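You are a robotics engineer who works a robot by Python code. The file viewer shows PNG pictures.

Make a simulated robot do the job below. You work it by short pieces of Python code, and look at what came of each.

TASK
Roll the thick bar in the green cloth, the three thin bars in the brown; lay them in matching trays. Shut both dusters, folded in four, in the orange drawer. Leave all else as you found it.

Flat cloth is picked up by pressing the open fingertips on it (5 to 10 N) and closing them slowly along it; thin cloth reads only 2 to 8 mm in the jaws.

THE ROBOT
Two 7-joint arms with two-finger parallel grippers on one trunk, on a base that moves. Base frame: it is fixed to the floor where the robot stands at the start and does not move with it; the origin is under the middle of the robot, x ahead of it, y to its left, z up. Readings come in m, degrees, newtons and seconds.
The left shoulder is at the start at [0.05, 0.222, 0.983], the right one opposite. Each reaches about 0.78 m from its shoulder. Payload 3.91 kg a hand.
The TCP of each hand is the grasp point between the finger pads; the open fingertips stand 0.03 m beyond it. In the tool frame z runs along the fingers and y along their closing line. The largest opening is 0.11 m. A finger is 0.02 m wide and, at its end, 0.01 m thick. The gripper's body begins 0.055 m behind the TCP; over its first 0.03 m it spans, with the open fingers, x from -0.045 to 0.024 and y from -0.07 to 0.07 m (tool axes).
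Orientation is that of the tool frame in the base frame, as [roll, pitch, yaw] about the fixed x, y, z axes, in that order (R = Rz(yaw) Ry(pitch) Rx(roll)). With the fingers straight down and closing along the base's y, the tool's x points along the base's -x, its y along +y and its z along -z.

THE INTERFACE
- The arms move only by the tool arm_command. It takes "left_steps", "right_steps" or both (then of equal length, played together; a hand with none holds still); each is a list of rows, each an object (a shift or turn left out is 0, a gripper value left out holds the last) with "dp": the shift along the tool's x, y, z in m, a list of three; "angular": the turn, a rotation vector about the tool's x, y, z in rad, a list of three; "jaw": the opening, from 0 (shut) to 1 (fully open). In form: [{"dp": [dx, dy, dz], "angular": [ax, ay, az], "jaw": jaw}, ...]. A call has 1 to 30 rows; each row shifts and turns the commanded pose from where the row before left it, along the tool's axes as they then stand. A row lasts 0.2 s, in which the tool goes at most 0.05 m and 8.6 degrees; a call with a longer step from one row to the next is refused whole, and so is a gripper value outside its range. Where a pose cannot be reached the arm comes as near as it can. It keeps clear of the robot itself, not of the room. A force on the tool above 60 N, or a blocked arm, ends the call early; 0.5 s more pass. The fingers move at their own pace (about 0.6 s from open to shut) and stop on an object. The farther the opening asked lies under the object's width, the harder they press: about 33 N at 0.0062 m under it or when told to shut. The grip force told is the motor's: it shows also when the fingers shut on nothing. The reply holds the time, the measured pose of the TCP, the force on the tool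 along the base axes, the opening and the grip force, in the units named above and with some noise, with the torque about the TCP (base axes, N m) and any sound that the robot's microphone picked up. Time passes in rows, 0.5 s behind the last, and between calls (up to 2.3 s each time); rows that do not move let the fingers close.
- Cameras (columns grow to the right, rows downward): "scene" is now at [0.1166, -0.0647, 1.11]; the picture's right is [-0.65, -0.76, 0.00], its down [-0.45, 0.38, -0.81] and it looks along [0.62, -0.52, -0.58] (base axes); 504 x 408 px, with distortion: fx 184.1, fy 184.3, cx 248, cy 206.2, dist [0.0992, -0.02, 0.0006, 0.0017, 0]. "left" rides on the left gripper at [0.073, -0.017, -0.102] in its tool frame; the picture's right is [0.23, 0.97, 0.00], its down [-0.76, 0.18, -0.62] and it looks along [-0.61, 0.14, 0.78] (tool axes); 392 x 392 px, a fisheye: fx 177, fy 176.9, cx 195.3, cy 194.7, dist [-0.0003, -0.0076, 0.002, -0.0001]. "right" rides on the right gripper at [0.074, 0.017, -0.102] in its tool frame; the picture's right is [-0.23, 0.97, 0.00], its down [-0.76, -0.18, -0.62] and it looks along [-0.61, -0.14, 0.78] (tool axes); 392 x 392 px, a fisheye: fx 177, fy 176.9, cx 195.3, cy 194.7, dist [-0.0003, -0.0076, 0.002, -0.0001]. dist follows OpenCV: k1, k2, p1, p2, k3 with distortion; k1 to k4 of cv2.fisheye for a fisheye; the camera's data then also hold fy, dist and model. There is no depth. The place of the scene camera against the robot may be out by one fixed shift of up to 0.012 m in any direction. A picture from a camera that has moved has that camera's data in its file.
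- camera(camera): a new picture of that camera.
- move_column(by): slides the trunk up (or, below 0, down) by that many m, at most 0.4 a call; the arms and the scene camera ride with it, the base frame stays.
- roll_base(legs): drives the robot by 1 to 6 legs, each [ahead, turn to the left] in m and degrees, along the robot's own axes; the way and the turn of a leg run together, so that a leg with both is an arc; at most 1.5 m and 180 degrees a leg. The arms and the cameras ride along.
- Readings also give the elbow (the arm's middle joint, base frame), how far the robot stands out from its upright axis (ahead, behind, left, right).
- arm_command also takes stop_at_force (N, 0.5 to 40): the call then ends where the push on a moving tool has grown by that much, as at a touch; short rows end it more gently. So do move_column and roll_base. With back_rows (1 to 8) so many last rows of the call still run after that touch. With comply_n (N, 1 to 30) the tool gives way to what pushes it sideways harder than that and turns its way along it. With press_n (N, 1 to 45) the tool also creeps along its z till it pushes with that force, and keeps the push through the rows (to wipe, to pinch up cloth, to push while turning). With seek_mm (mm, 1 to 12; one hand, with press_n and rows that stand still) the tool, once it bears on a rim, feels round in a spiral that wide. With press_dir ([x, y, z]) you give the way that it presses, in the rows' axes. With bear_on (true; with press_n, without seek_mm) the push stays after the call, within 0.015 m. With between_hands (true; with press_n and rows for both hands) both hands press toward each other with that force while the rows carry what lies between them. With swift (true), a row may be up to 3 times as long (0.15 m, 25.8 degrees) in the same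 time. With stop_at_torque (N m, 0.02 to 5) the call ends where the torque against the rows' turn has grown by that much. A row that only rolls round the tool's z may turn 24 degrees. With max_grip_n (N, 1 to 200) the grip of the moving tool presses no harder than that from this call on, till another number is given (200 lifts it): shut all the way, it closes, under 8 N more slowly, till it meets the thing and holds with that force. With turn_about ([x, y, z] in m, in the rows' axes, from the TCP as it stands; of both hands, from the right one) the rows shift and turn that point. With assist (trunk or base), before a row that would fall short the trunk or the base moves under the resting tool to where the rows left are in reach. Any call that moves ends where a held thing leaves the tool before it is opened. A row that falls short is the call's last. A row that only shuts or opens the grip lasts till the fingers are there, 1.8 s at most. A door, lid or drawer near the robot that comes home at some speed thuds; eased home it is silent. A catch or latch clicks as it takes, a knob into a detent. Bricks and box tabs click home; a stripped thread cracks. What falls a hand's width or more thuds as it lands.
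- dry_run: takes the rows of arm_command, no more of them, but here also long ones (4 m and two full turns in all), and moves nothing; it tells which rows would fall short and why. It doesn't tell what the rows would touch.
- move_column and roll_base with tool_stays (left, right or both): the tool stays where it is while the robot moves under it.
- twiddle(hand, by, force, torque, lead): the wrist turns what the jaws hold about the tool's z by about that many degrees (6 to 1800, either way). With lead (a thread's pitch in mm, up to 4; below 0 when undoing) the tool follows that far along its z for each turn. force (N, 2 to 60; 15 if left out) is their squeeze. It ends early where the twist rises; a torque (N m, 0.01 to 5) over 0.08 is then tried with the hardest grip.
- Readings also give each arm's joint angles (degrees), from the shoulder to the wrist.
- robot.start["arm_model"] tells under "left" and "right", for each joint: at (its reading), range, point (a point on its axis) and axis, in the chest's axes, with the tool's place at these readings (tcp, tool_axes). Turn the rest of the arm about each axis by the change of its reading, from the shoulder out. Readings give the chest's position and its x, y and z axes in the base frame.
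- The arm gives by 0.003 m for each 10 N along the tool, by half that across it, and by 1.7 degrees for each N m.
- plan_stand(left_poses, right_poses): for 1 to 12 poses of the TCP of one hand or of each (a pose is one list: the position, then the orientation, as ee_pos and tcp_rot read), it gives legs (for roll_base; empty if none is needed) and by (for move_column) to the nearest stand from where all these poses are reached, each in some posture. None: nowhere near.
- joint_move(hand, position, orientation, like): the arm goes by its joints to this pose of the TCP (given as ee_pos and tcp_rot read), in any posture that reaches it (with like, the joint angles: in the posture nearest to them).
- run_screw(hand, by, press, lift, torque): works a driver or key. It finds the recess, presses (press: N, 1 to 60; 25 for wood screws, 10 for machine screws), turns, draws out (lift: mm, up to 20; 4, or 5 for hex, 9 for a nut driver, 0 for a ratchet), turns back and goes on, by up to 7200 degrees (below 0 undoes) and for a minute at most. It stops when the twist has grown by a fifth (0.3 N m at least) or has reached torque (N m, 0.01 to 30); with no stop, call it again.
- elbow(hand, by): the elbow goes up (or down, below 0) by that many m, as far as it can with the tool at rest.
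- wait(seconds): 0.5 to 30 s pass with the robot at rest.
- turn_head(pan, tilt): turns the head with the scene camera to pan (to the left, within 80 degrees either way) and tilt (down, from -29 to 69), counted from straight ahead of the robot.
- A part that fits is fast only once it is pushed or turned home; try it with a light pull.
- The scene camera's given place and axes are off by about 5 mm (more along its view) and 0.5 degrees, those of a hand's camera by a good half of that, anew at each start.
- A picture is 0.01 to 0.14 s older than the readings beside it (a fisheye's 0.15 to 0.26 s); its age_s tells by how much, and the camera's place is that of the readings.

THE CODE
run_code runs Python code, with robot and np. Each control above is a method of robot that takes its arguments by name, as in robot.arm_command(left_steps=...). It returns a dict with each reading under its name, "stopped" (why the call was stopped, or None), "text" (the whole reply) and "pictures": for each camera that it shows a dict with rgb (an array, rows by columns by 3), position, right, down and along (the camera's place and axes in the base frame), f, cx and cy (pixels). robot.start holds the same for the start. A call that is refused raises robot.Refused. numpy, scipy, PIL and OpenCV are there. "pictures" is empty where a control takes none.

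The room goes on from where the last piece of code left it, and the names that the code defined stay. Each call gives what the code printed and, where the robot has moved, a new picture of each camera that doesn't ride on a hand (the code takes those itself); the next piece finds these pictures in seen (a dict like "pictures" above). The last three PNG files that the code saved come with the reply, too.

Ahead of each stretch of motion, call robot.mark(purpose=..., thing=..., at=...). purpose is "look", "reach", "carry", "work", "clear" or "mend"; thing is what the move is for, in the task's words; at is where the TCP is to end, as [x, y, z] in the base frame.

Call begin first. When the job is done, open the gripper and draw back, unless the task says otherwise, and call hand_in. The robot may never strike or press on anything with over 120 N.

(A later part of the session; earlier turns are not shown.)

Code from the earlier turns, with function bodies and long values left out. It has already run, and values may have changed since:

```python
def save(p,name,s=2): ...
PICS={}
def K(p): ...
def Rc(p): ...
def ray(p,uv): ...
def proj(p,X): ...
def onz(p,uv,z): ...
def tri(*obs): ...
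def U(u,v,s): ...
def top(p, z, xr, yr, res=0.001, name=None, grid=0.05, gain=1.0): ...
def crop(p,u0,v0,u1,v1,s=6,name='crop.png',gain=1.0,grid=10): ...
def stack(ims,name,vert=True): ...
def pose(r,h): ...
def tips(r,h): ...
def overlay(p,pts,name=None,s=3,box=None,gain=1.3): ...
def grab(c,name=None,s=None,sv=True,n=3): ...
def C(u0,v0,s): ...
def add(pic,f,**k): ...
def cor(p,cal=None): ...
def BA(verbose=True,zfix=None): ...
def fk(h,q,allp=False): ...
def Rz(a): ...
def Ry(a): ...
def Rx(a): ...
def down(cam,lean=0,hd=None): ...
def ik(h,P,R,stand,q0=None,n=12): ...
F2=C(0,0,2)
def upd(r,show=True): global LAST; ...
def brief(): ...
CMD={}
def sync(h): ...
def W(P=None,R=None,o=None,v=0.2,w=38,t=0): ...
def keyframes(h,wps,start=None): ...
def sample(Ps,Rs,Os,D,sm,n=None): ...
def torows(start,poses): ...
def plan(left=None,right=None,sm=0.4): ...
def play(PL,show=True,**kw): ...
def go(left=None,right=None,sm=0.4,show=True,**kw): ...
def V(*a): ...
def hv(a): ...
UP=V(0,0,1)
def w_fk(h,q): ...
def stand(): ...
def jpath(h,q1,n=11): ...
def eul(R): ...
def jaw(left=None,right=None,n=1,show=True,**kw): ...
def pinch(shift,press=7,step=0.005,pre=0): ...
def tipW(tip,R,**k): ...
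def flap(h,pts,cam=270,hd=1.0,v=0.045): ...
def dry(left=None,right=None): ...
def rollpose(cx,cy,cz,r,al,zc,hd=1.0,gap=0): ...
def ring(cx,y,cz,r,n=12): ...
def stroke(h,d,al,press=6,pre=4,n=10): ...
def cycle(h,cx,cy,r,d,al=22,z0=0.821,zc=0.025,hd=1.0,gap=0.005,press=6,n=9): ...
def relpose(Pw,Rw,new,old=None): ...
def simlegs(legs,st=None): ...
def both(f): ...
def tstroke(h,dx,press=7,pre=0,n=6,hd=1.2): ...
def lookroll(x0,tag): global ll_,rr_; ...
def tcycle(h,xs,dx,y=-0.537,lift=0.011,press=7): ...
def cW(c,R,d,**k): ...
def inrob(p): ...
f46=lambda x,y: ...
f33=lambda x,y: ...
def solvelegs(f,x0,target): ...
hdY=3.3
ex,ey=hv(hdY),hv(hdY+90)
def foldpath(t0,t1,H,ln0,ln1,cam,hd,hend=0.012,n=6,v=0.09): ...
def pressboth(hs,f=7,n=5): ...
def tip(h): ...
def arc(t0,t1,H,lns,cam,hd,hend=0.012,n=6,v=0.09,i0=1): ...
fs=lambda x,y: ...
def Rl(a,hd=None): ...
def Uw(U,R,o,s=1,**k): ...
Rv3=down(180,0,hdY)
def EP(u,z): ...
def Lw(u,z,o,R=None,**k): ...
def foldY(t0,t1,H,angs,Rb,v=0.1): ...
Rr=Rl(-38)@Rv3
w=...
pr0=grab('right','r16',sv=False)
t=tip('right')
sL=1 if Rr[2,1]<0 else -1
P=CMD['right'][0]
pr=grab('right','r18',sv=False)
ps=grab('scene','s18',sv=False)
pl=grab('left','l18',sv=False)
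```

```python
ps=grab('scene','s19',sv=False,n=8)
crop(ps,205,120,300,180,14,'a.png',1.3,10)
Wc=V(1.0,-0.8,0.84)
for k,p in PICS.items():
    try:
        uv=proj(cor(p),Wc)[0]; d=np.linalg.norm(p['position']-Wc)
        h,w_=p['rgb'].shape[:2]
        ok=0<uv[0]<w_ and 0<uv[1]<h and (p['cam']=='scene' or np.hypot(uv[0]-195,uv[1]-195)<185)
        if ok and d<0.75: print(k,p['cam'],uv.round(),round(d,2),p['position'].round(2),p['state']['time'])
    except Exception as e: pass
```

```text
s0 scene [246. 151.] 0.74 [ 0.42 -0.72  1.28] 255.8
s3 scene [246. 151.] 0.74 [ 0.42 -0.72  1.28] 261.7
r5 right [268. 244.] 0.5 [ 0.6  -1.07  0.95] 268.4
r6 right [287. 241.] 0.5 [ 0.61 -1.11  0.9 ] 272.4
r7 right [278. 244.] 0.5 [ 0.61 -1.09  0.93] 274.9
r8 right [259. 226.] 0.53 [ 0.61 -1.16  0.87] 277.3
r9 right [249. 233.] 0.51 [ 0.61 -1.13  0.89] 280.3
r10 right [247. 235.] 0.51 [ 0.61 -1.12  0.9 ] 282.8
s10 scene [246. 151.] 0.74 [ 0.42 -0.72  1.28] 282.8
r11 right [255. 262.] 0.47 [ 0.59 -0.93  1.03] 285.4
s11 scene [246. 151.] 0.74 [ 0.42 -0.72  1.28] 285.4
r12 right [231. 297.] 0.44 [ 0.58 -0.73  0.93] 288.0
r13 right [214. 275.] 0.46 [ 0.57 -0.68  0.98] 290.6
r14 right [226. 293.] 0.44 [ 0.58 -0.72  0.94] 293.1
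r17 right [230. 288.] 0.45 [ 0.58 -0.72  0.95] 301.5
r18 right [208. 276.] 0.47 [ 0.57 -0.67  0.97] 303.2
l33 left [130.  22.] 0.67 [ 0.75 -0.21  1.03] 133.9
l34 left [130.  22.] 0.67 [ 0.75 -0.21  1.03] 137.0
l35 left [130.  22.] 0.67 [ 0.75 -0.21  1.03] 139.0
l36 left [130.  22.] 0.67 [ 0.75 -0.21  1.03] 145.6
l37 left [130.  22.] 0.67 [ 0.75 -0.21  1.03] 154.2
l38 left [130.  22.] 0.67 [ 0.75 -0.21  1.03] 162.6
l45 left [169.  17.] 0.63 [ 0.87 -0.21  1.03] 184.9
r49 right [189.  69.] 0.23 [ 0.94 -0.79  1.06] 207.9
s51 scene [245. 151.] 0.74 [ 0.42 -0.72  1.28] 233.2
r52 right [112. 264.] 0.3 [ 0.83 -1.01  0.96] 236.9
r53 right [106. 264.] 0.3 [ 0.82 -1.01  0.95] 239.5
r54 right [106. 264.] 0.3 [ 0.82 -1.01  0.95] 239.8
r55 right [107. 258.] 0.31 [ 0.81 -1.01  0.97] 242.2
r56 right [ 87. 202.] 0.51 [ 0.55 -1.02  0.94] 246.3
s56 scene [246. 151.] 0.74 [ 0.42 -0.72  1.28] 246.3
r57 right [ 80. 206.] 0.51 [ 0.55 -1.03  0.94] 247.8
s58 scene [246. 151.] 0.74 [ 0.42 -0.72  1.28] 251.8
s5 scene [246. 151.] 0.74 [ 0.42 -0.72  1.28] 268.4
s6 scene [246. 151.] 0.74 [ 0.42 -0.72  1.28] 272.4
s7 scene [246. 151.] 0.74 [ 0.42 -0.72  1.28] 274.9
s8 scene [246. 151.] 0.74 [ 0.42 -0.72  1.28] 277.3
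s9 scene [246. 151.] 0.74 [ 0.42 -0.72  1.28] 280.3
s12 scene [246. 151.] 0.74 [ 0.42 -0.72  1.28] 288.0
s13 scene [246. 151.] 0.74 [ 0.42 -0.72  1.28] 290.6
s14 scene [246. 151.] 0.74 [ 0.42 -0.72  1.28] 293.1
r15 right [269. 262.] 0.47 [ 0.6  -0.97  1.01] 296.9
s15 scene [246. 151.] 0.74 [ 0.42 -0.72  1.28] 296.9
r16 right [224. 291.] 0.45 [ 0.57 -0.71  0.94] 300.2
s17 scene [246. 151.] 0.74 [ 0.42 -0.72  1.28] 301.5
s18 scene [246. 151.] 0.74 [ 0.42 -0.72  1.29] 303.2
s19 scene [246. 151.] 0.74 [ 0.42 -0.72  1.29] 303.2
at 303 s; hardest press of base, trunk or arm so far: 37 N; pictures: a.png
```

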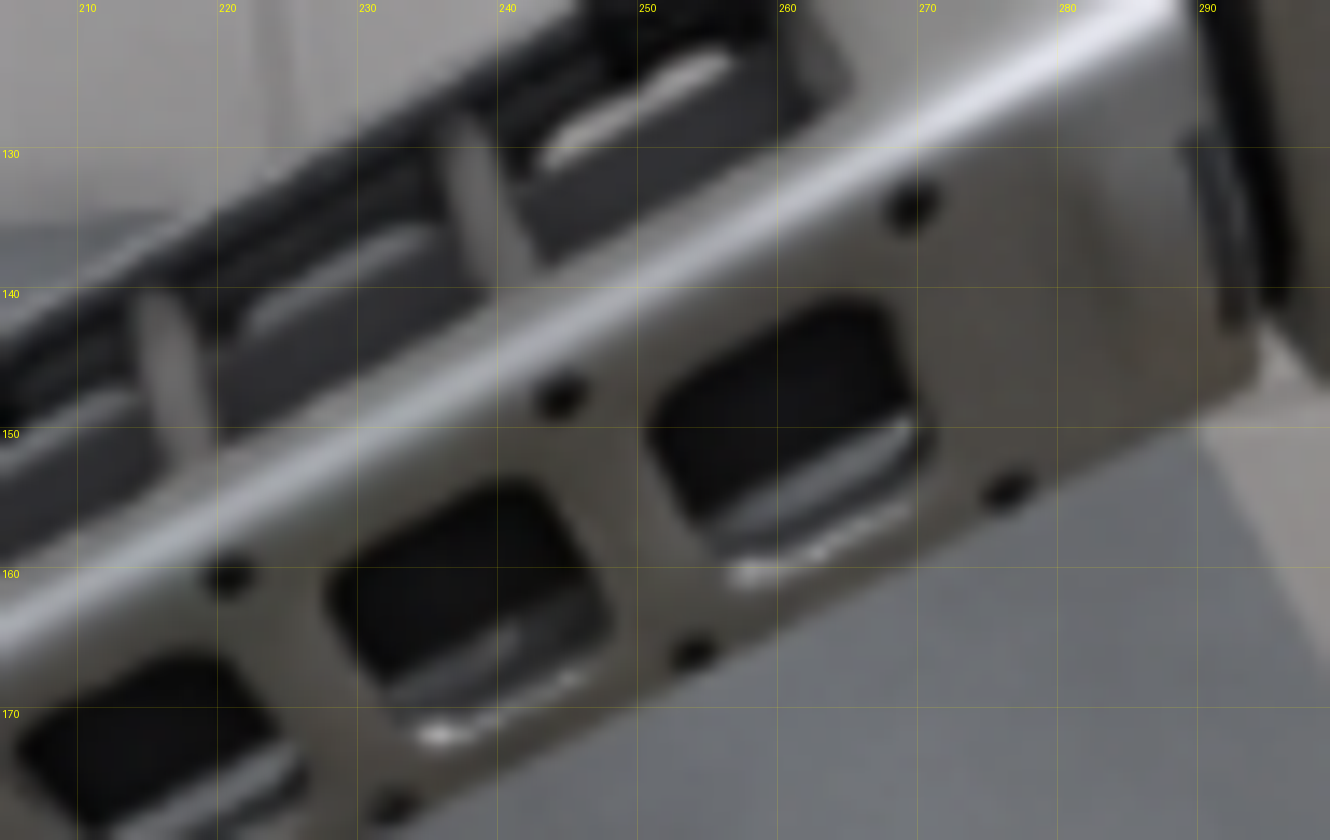

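```python
a=top(cor(PICS['r49']),0.83,(0.88,1.12),(-1.0,-0.66),0.0004,None,0.02,1.2)
ims=[PICS[k]['rgb'].astype(float) for k in('s5','s6','s7','s8','s9','s10','s11')]
pm=dict(PICS['s8']); pm['rgb']=np.mean(ims,0).astype(np.uint8)
b=top(cor(pm),0.83,(0.88,1.12),(-1.0,-0.66),0.0004,None,0.02,1.5)
stack([a,b],'t.png',False)
crop(pm,210,122,292,175,14,'a.png',1.5,0)
stack([crop(PICS['r49'],120,20,270,120,6,None,1.1,0),crop(PICS['r52'],50,200,170,320,5,None,1.1,0)],'b.png',False)
```

```text
at 303 s; hardest press of base, trunk or arm so far: 37 N; pictures: t.png, a.png, b.png
```

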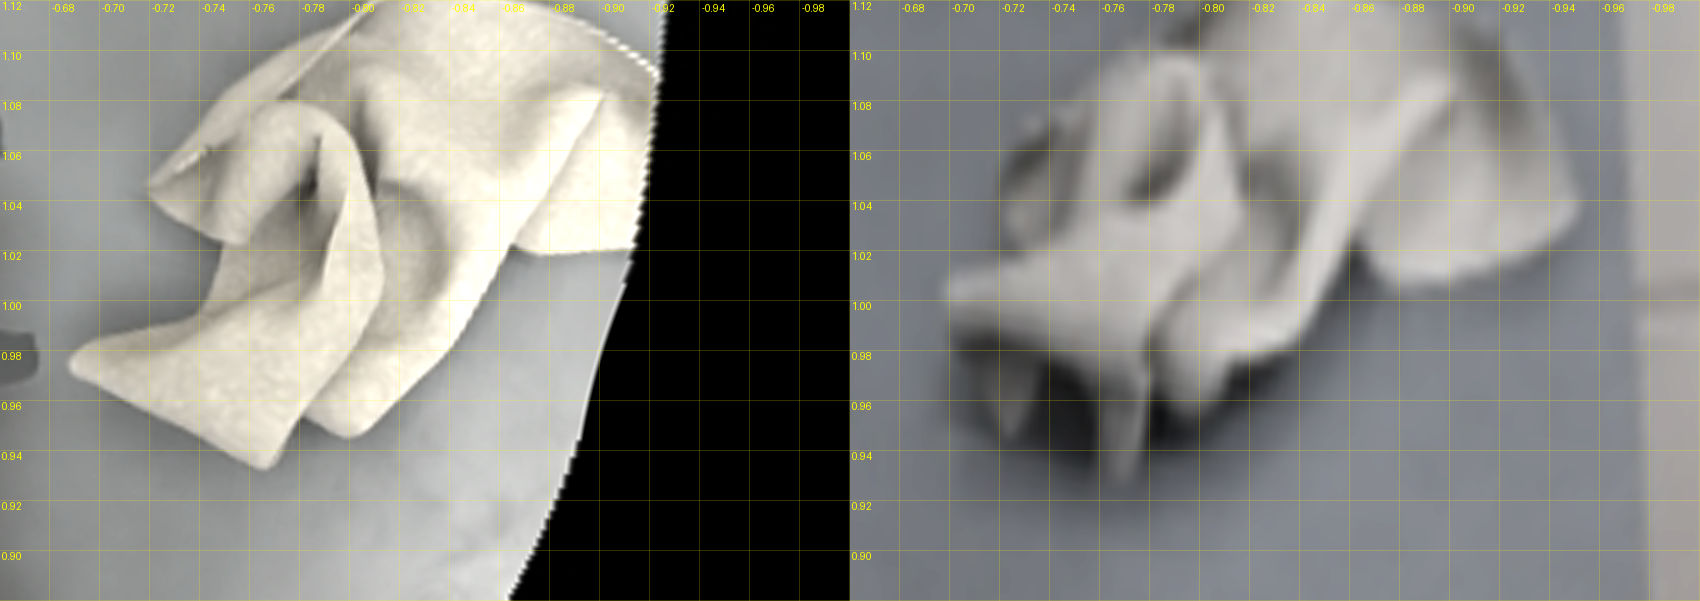

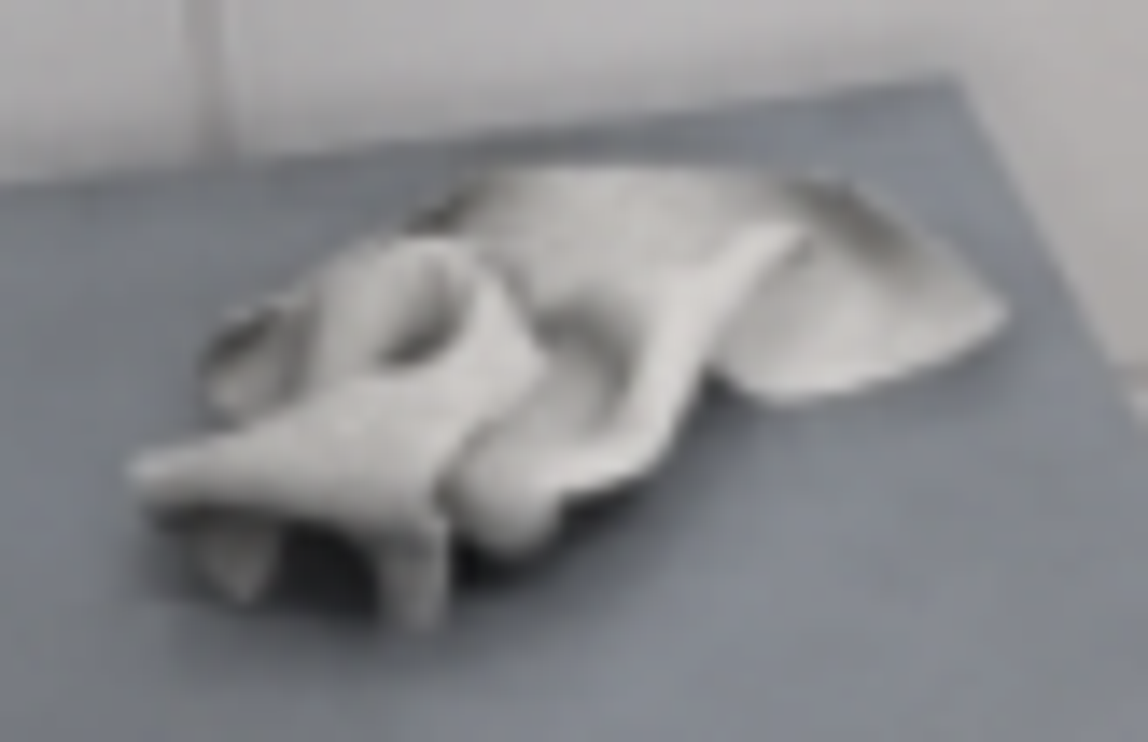

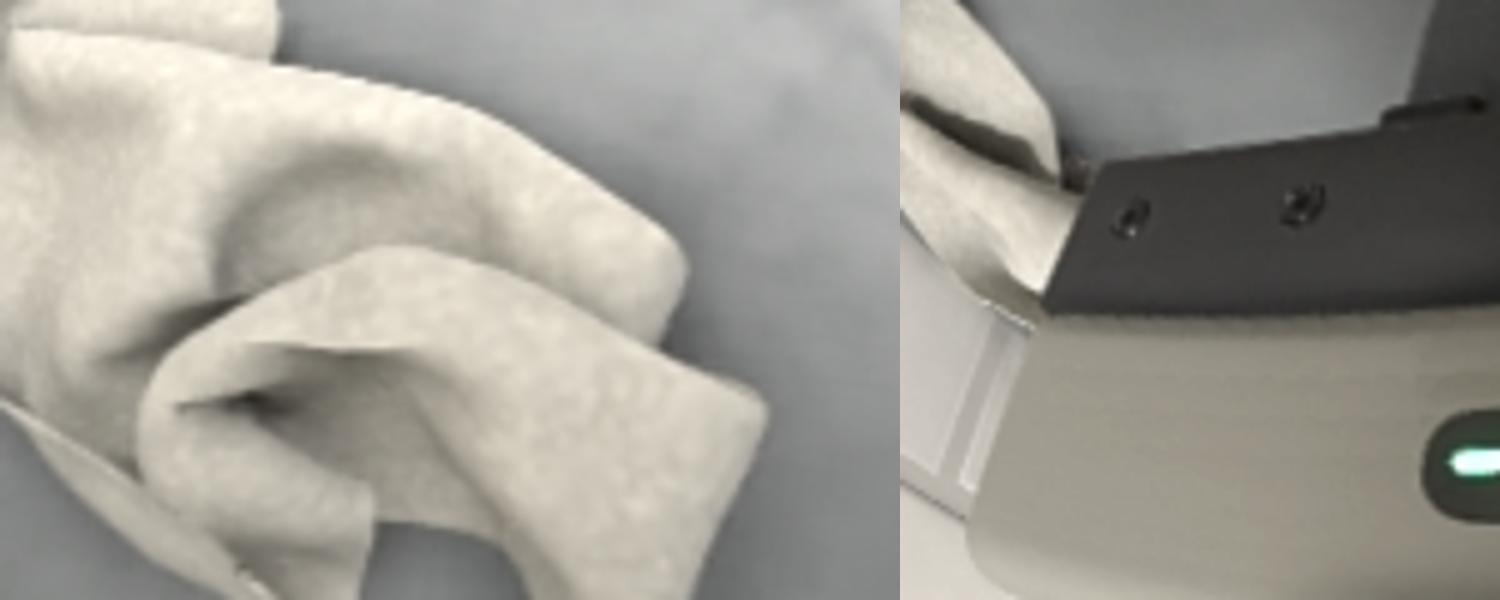

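```python
RL=Rl(-28)@down(270,0,hdY); RH=down(180,25,hdY)
dim=V(1.012,-0.815,0.83)
wl=[W(CMD['left'][0]+V(0,-0.02,0.005),Rl(-46)@down(270,0,hdY),0.04),tipW(V(0.66,-0.70,0.885),Rl(-35)@down(270,0,hdY),o=0.05),tipW(V(0.657,-0.792,0.862),RL,o=0.05),tipW(V(0.657,-0.795,0.834),RL,v=0.07)]
wr=[tipW(V(0.70,-0.78,0.915),Rl(-15)@down(180,5,hdY),o=0.02),tipW(V(0.87,-0.81,0.925),down(180,18,hdY),o=0.0),tipW(dim+V(-0.02,0,0.075),RH),tipW(dim+V(-0.012,0,0.055),RH,v=0.07)]
dry(left=wl+[tipW(V(0.657,-0.795,0.83)+ey*0.25,RL)])
dry(right=wr+[tipW(dim,RH),tipW(dim+V(-0.22,0.04,0),RH)])
```

```text
left hand would fall short: row 2, 3, 4, 5 (row 2: the arm would meet the other arm; short by 0.064 m and 5.0 degrees; another posture of the arm reaches the last pose; with assist the robot looks for a place from which the rows are in reach)
right hand would fall short: row 5 (row 5: the arm is stretched; short by 0.007 m and 0.0 degrees; another posture of the arm reaches the last pose; with assist the robot looks for a place from which the rows are in reach)
at 303 s; hardest press of base, trunk or arm so far: 37 N; pictures: scene
```

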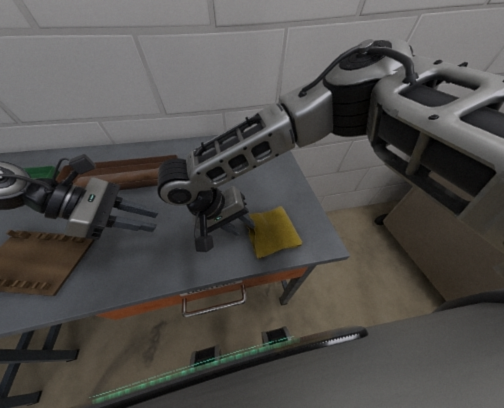

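```python
RH=down(180,30,hdY)
wr=[tipW(V(0.72,-0.81,0.915),Rl(-12)@down(180,8,hdY),o=0.02),tipW(V(0.87,-0.82,0.925),down(180,22,hdY),o=0.0),tipW(dim+V(-0.03,0,0.075),RH),tipW(dim+V(-0.018,0,0.058),RH,v=0.07)]
wl[0]=W(CMD['left'][0]+V(0,-0.01,0.003),Rl(-48)@down(270,0,hdY),0.04)
import io,contextlib
buf=io.StringIO()
with contextlib.redirect_stdout(buf): dry(left=wl,right=wr)
print(buf.getvalue())
if 'every row' in buf.getvalue():
    robot.mark(purpose='reach',thing='yellow duster (left hand), white duster (right hand)',at=wl[-1]['P'].tolist())
    go(left=wl,right=wr)
    pr=grab('right','r20'); pl=grab('left','l20'); 
    top(cor(pr),0.83,(0.88,1.16),(-1.0,-0.66),0.0004,'t.png',0.02,1.1)
```

```text
every row is in reach

t 306.8 stopped: None base [0.2915, -0.7072, 3.3] chest 1.183
  left [0.6553, -0.7793, 0.8583] [179.5, -28.0, -86.4] F [0.2, 0.7, -0.6] open 0.0499 grip 0.1 q [74, 14, -102, 99, -107, 49, -2] elb [0.609, -0.413, 1.096]
  right [0.9787, -0.8163, 0.9142] [-179.9, 30.1, -176.7] F [2.9, -0.9, 0.7] open 0.0 grip 24.9 q [84, 16, -103, 51, 74, -52, 44] elb [0.65, -0.976, 1.15]
  >> left joints allow a turn about the tool's z of: [170.0, -210.0]
  >> right joints allow a turn about the tool's z of: [130.0, -210.0]
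  >> hardest press of base, trunk or arm so far: 37 N
  >> stops so far: 1
at 307 s; hardest press of base, trunk or arm so far: 37 N; pictures: scene, r20.png, l20.png, t.png
```

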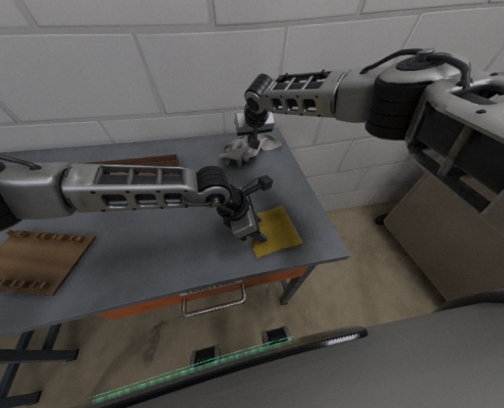

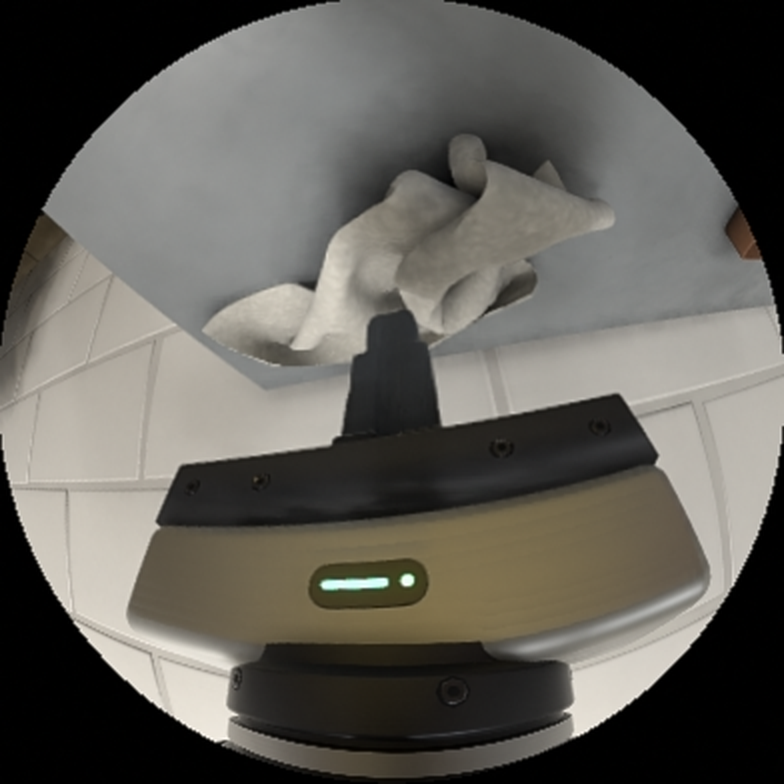

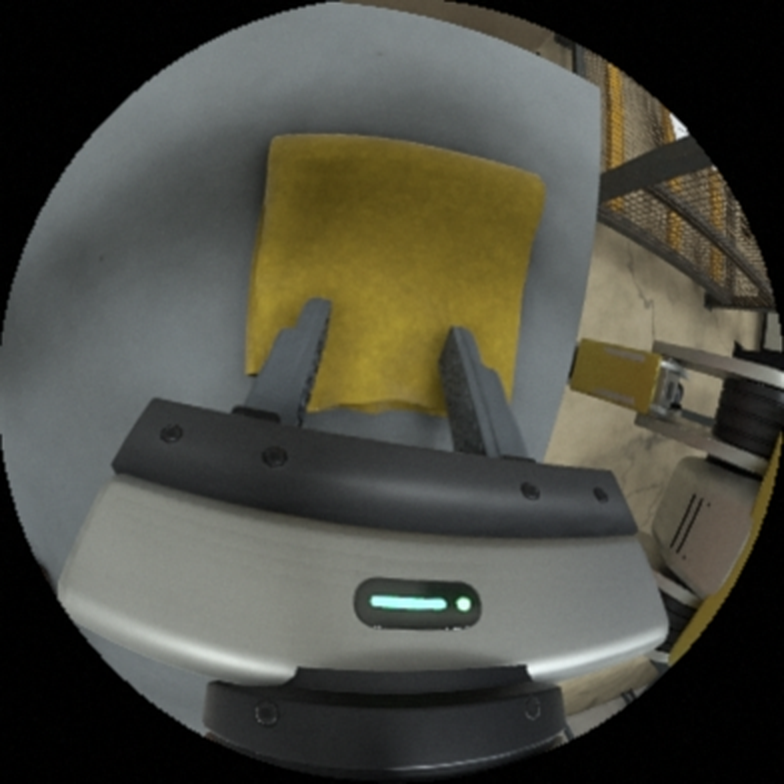

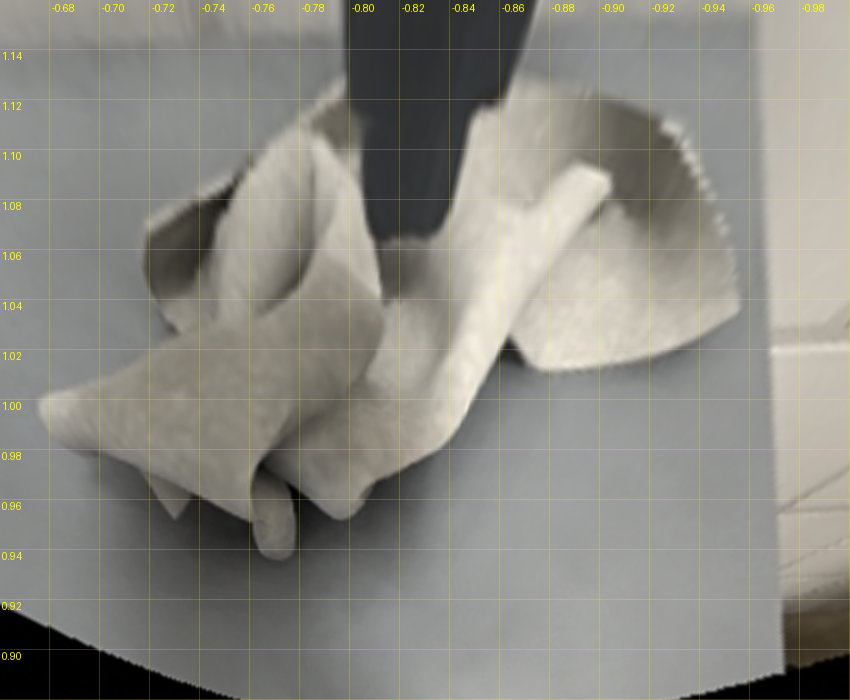

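```python
def drag(h,vec,n,f=4,pre=3,show=True):
    R=CMD[h][1]; vec=np.array(vec,float)
    s=(1-np.cos(np.linspace(0,np.pi,n+1)))/2*0.5+np.linspace(0,1,n+1)*0.5
    rows=[{'dp':[0,0,0]}]*pre+[{'dp':(R.T@(vec*d)).tolist()} for d in np.diff(s)]
    upd(robot.arm_command(**{h+'_steps':rows},press_n=f,press_dir=(R.T@V(0,0,-1)).tolist()),show); sync(h)
robot.mark(purpose='carry',thing='yellow duster, slide it aside',at=(CMD['left'][0]+ey*0.25).tolist())
drag('left',ey*0.08,7,f=3.5)
pl=grab('left','l21',sv=False); ps=grab('scene','s21',sv=False)
stack([crop(PICS['l20'],100,50,300,220,4,None,1.2,0),crop(pl,100,50,300,220,4,None,1.2,0)],'a.png',False)
```

```text
t 309.2 stopped: None base [0.2915, -0.7072, 3.3] chest 1.1831
  left [0.6507, -0.701, 0.8552] [179.7, -28.3, -86.4] F [0.1, -1.3, 3.4] open 0.0497 grip 0.1 q [74, 29, -103, 108, -107, 47, -8] elb [0.582, -0.341, 1.102]
  right [0.9785, -0.8163, 0.9144] [-180.0, 30.1, -176.7] F [1.6, -1.2, -0.1] open 0.0 grip 25.0 q [84, 16, -103, 51, 74, -52, 44] elb [0.65, -0.976, 1.15]
  >> left joints allow a turn about the tool's z of: [170.0, -190.0]
  >> hardest press of base, trunk or arm so far: 37 N
  >> stops so far: 1
at 309 s; hardest press of base, trunk or arm so far: 37 N; pictures: scene, a.png
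```

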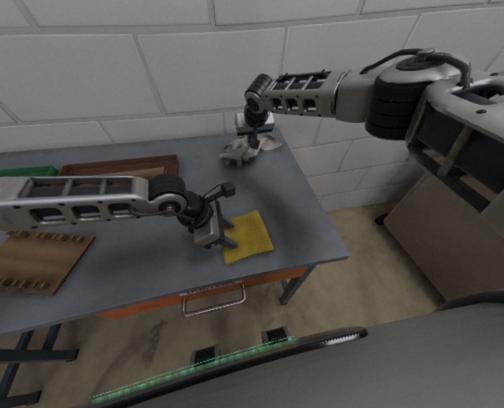

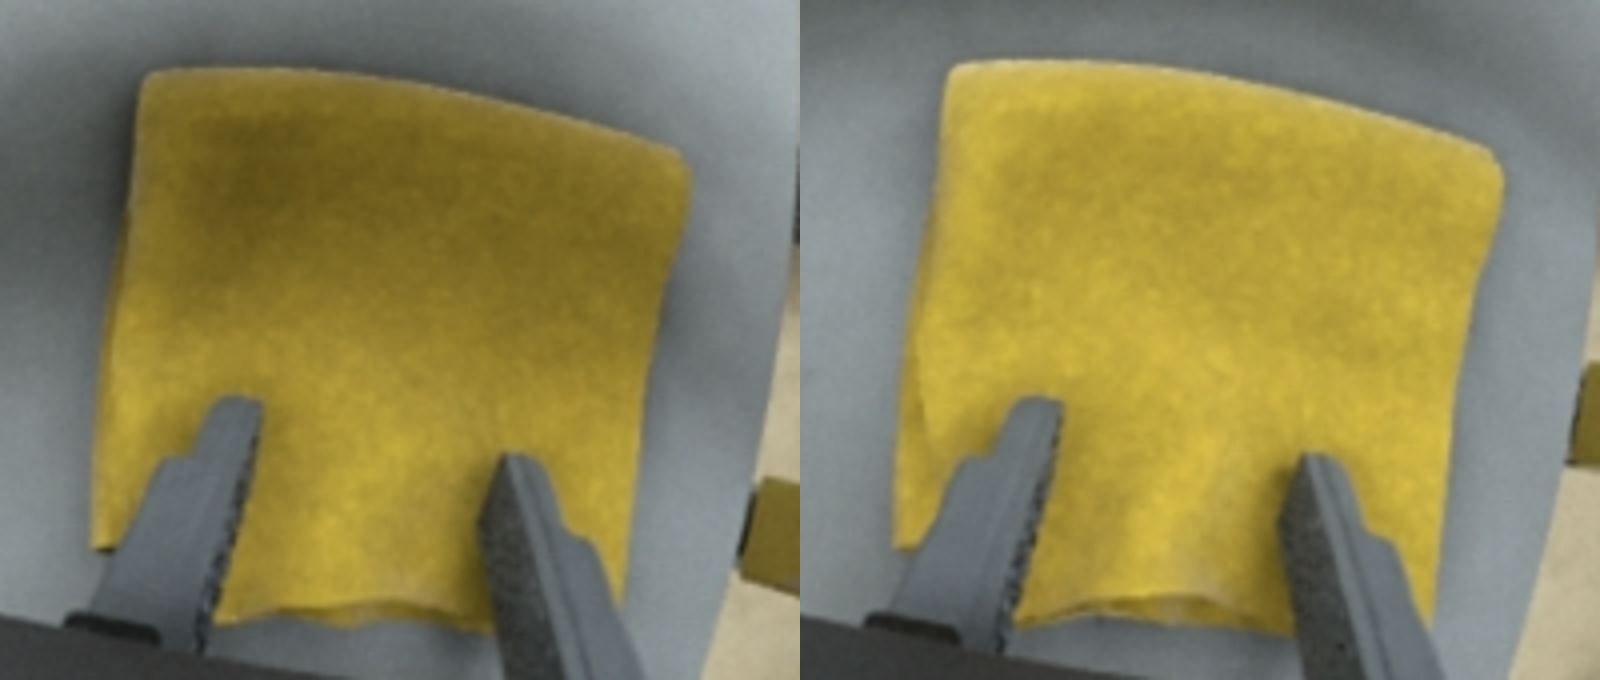

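```python
drag('left',ey*0.17,10,f=3.5,pre=0,show=False)
tl=tip('left'); print(tl)
robot.mark(purpose='reach',thing='white duster',at=(dim-RH[:,2]*0.03).tolist())
go(left=[tipW(tl+V(0,0.008,0.035),RL,v=0.1),tipW(V(0.72,-0.56,0.93),Rl(-20)@down(270,0,hdY),o=0.03)],
   right=[tipW(V(1.004,-0.819,0.86),RH,v=0.06),tipW(V(1.010,-0.819,0.836),RH,v=0.05)])
pr=grab('right','r22'); pl=grab('left','l22'); ps=grab('scene','s22',sv=False)
top(cor(ps),0.827,(0.54,0.78),(-0.72,-0.46),0.0004,'t.png',0.02,1.5)
```

```text
[ 0.6414 -0.5449  0.8289]
t 313.9 stopped: None base [0.2915, -0.7072, 3.3] chest 1.1837
  left [0.7197, -0.5501, 0.957] [179.9, -19.8, -86.5] F [-0.4, -0.2, -0.7] open 0.0298 grip 0.0 q [88, 48, -97, 106, -82, 66, -35] elb [0.535, -0.264, 1.174]
  right [0.9943, -0.8208, 0.8622] [-180.0, 30.1, -176.7] F [2.4, -1.2, -0.7] open 0.0 grip 25.1 q [77, 9, -100, 33, 76, -46, 34] elb [0.647, -0.938, 1.113]
  >> left joints allow a turn about the tool's z of: [130.0, -210.0]
  >> right joints allow a turn about the tool's z of: [140.0, -200.0]
  >> hardest press of base, trunk or arm so far: 37 N
  >> stops so far: 1
at 314 s; hardest press of base, trunk or arm so far: 37 N; pictures: scene, r22.png, l22.png, t.png
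```

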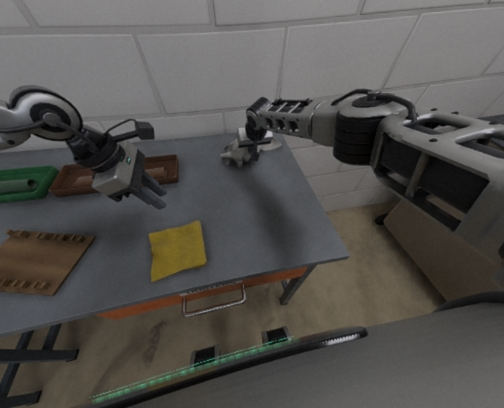

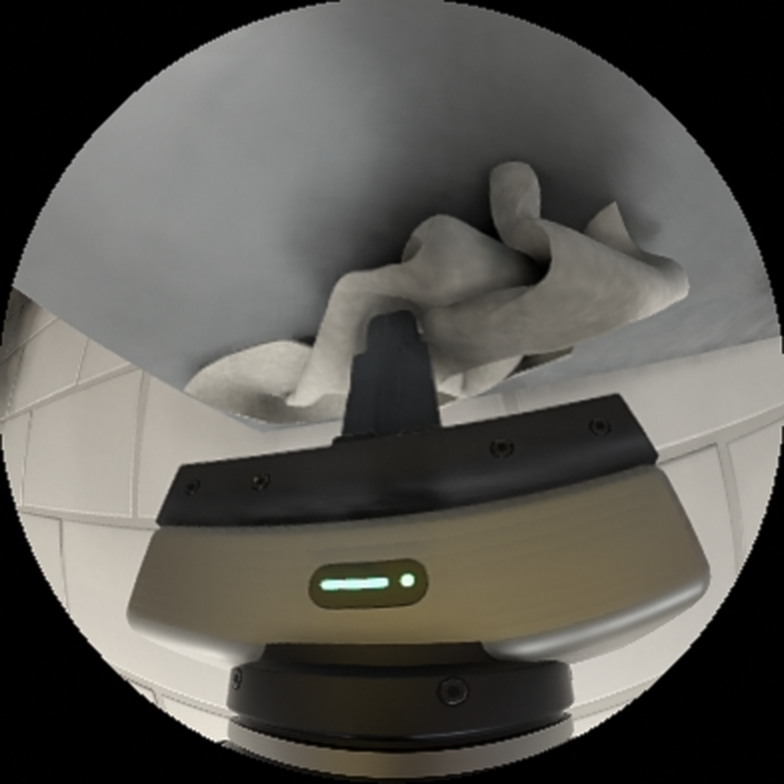

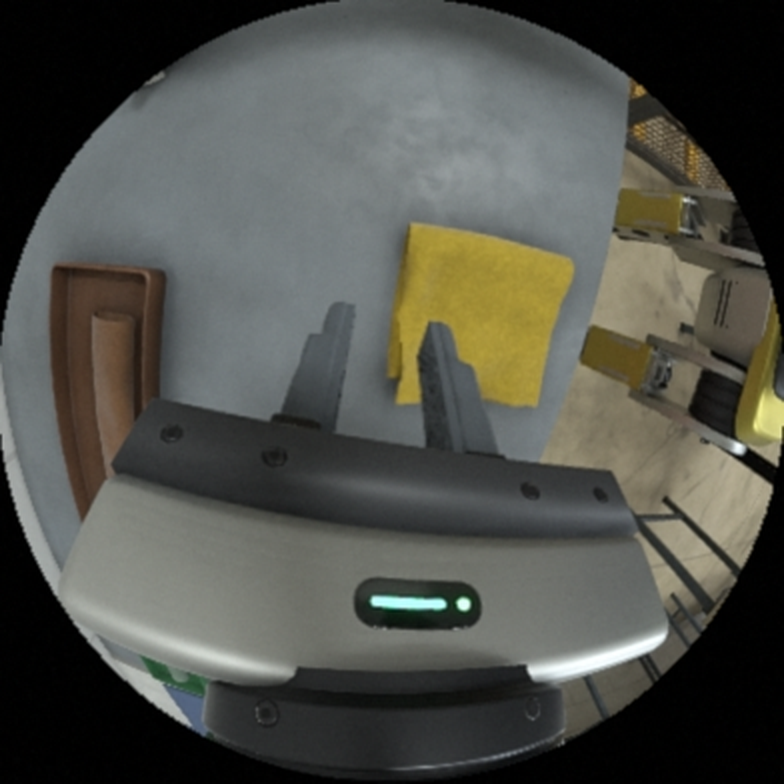

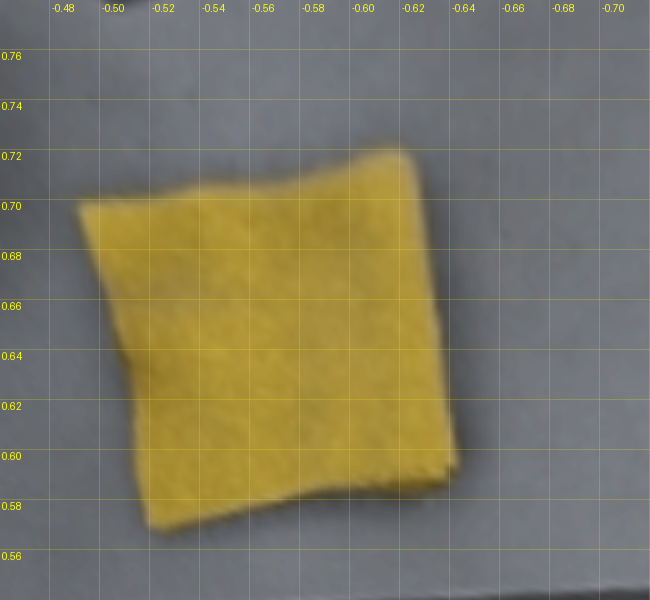

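```python
robot.mark(purpose='carry',thing='white duster, draw it nearer',at=(CMD['right'][0]+V(-0.225,0.025,-0.005)).tolist())
drag('right',V(-0.225,0.025,0),13,f=3,pre=4)
print(tip('right'))
pr=grab('right','r23'); pl=grab('left','l23'); ps=grab('scene','s23',sv=False)
crop(ps,190,150,320,240,9,'a.png',1.5,0)
```

```text
t 317.8 stopped: None base [0.2915, -0.7072, 3.3] chest 1.1837
  left [0.7194, -0.5499, 0.9567] [179.9, -19.8, -86.5] F [0.2, -1.0, -1.0] open 0.0298 grip 0.0 q [88, 48, -97, 106, -82, 66, -35] elb [0.535, -0.264, 1.174]
  right [0.7691, -0.7951, 0.8545] [179.8, 30.4, -176.8] F [3.6, 0.1, 2.4] open 0.0 grip 24.5 q [76, 34, -106, 108, 39, -68, 90] elb [0.613, -1.065, 1.118]
  >> right joints allow a turn about the tool's z of: [150.0, -290.0]
  >> hardest press of base, trunk or arm so far: 37 N
  >> stops so far: 1
[ 0.7843 -0.7941  0.8286]
at 318 s; hardest press of base, trunk or arm so far: 37 N; pictures: scene, r23.png, l23.png, a.png
```

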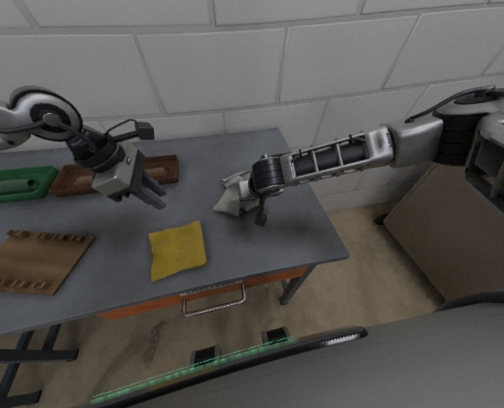

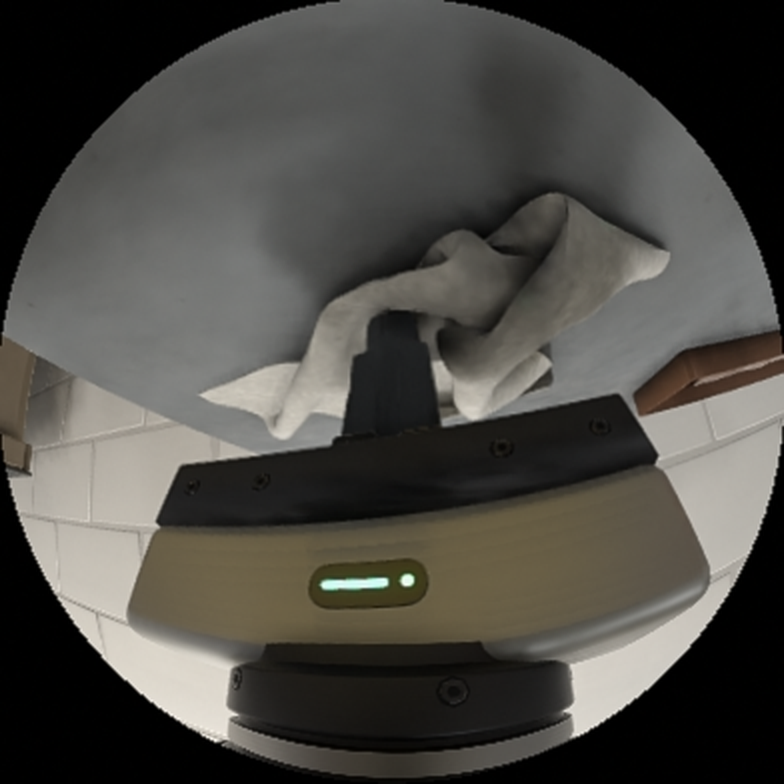

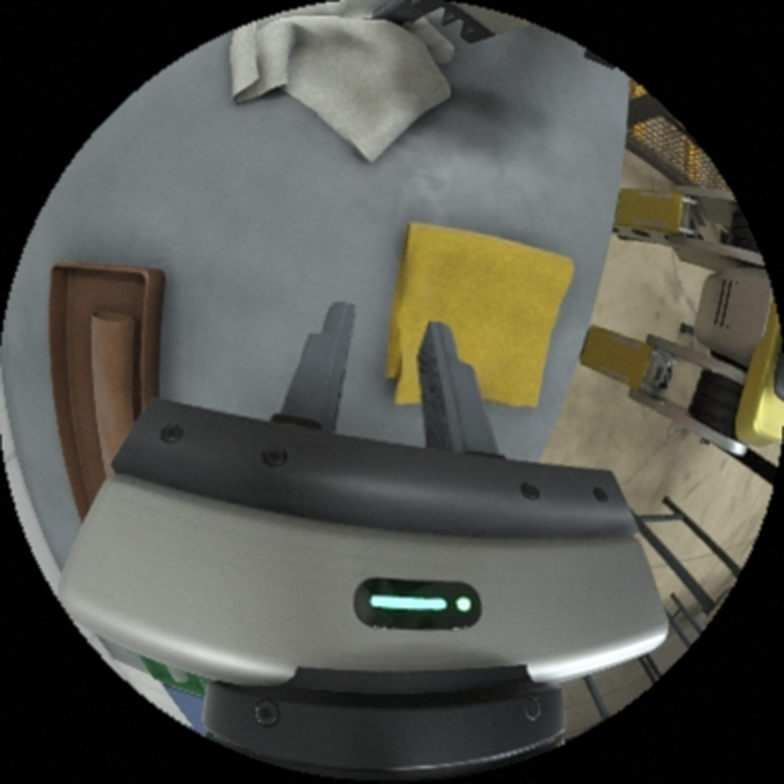

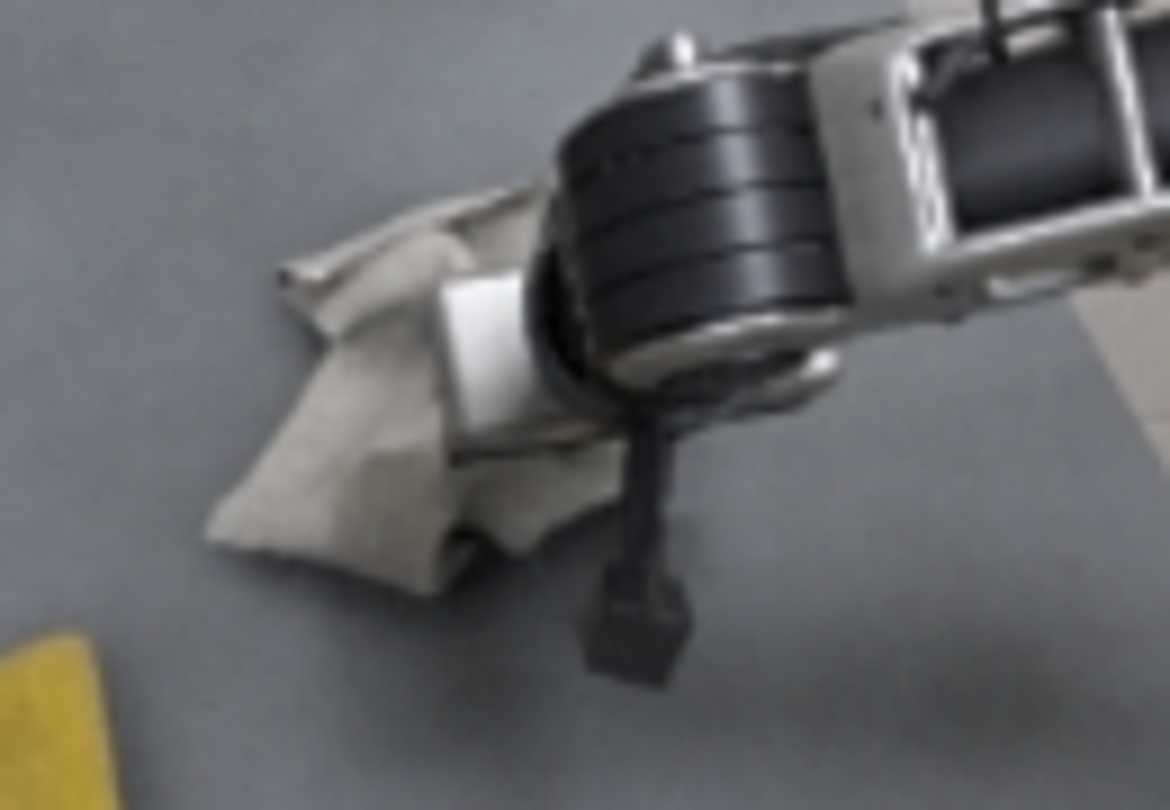

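```python
Bp=onz(cor(pr),[F2(200,395),F2(275,364)],0.822); print(Bp)
c=C(190,150,9)
print(tri((cor(pl),F2(237,100)),(cor(ps),c(283,285))))
print(tri((cor(pl),F2(372,162)),(cor(ps),c(208,535))))
crop(pl,105,0,235,90,9,'a.png',1.2,0)
```

```text
[[ 0.8238 -0.9264  0.822 ]
 [ 0.8048 -0.8611  0.822 ]]
(array([ 0.8693, -0.6959,  0.8252]), [array([0.1, 0.1]), array([ 0. , -0.1])])
(array([ 0.7537, -0.6627,  0.8258]), [array([-0.1, -0.4]), array([-0.2,  0.2])])
at 318 s; hardest press of base, trunk or arm so far: 37 N; pictures: a.png
```

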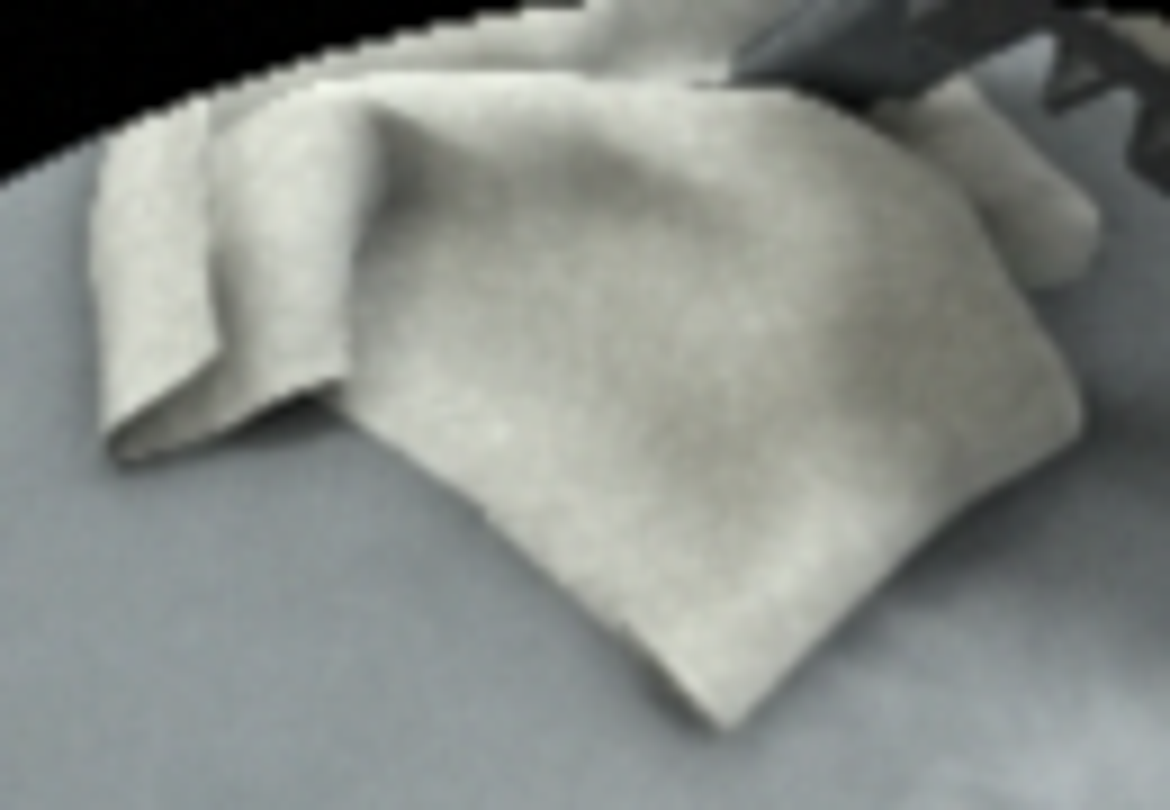

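```python
tr=tip('right')
RA=down(270,18,hdY); RB=down(220,5,hdY)
wl=[tipW(V(0.77,-0.62,0.93),Rl(-14)@down(270,8,hdY),o=0.03),tipW(V(0.835,-0.70,0.905),RA,o=0.03)]
wr=[tipW(tr+V(-0.012,-0.003,0.055),RH,v=0.1),tipW(V(0.83,-0.91,0.885),RB,o=0.028)]
buf=io.StringIO()
with contextlib.redirect_stdout(buf): dry(left=wl,right=wr)
print(buf.getvalue())
if 'every row' in buf.getvalue():
    robot.mark(purpose='reach',thing='white duster, two corners',at=wr[-1]['P'].tolist())
    go(left=wl,right=wr)
    pr=grab('right','r24'); pl=grab('left','l24'); ps=grab('scene','s24',sv=False)
    stack([top(cor(pl),0.823,(0.68,0.96),(-0.98,-0.64),0.0004,None,0.02,1.1),top(cor(pr),0.823,(0.68,0.96),(-0.98,-0.64),0.0004,None,0.02,1.1)],'t.png',False)
```

```text
every row is in reach

t 320.6 stopped: None base [0.2915, -0.7072, 3.3] chest 1.1831
  left [0.8269, -0.7003, 0.9306] [-162.3, 0.5, -86.7] F [1.0, -0.5, -0.7] open 0.0298 grip 0.1 q [90, 5, -104, 73, -103, 71, -18] elb [0.63, -0.461, 1.178]
  right [0.8277, -0.91, 0.9126] [-177.1, 3.5, -136.6] F [1.8, 0.4, 0.8] open 0.0281 grip 0.1 q [90, 41, -105, 84, 88, -71, 3] elb [0.604, -1.095, 1.1769]
  >> left joints allow a turn about the tool's z of: [150.0, -210.0]
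  >> right joints allow a turn about the tool's z of: [170.0, -170.0]
  >> hardest press of base, trunk or arm so far: 37 N
  >> stops so far: 1
at 321 s; hardest press of base, trunk or arm so far: 37 N; pictures: scene, r24.png, l24.png, t.png
```

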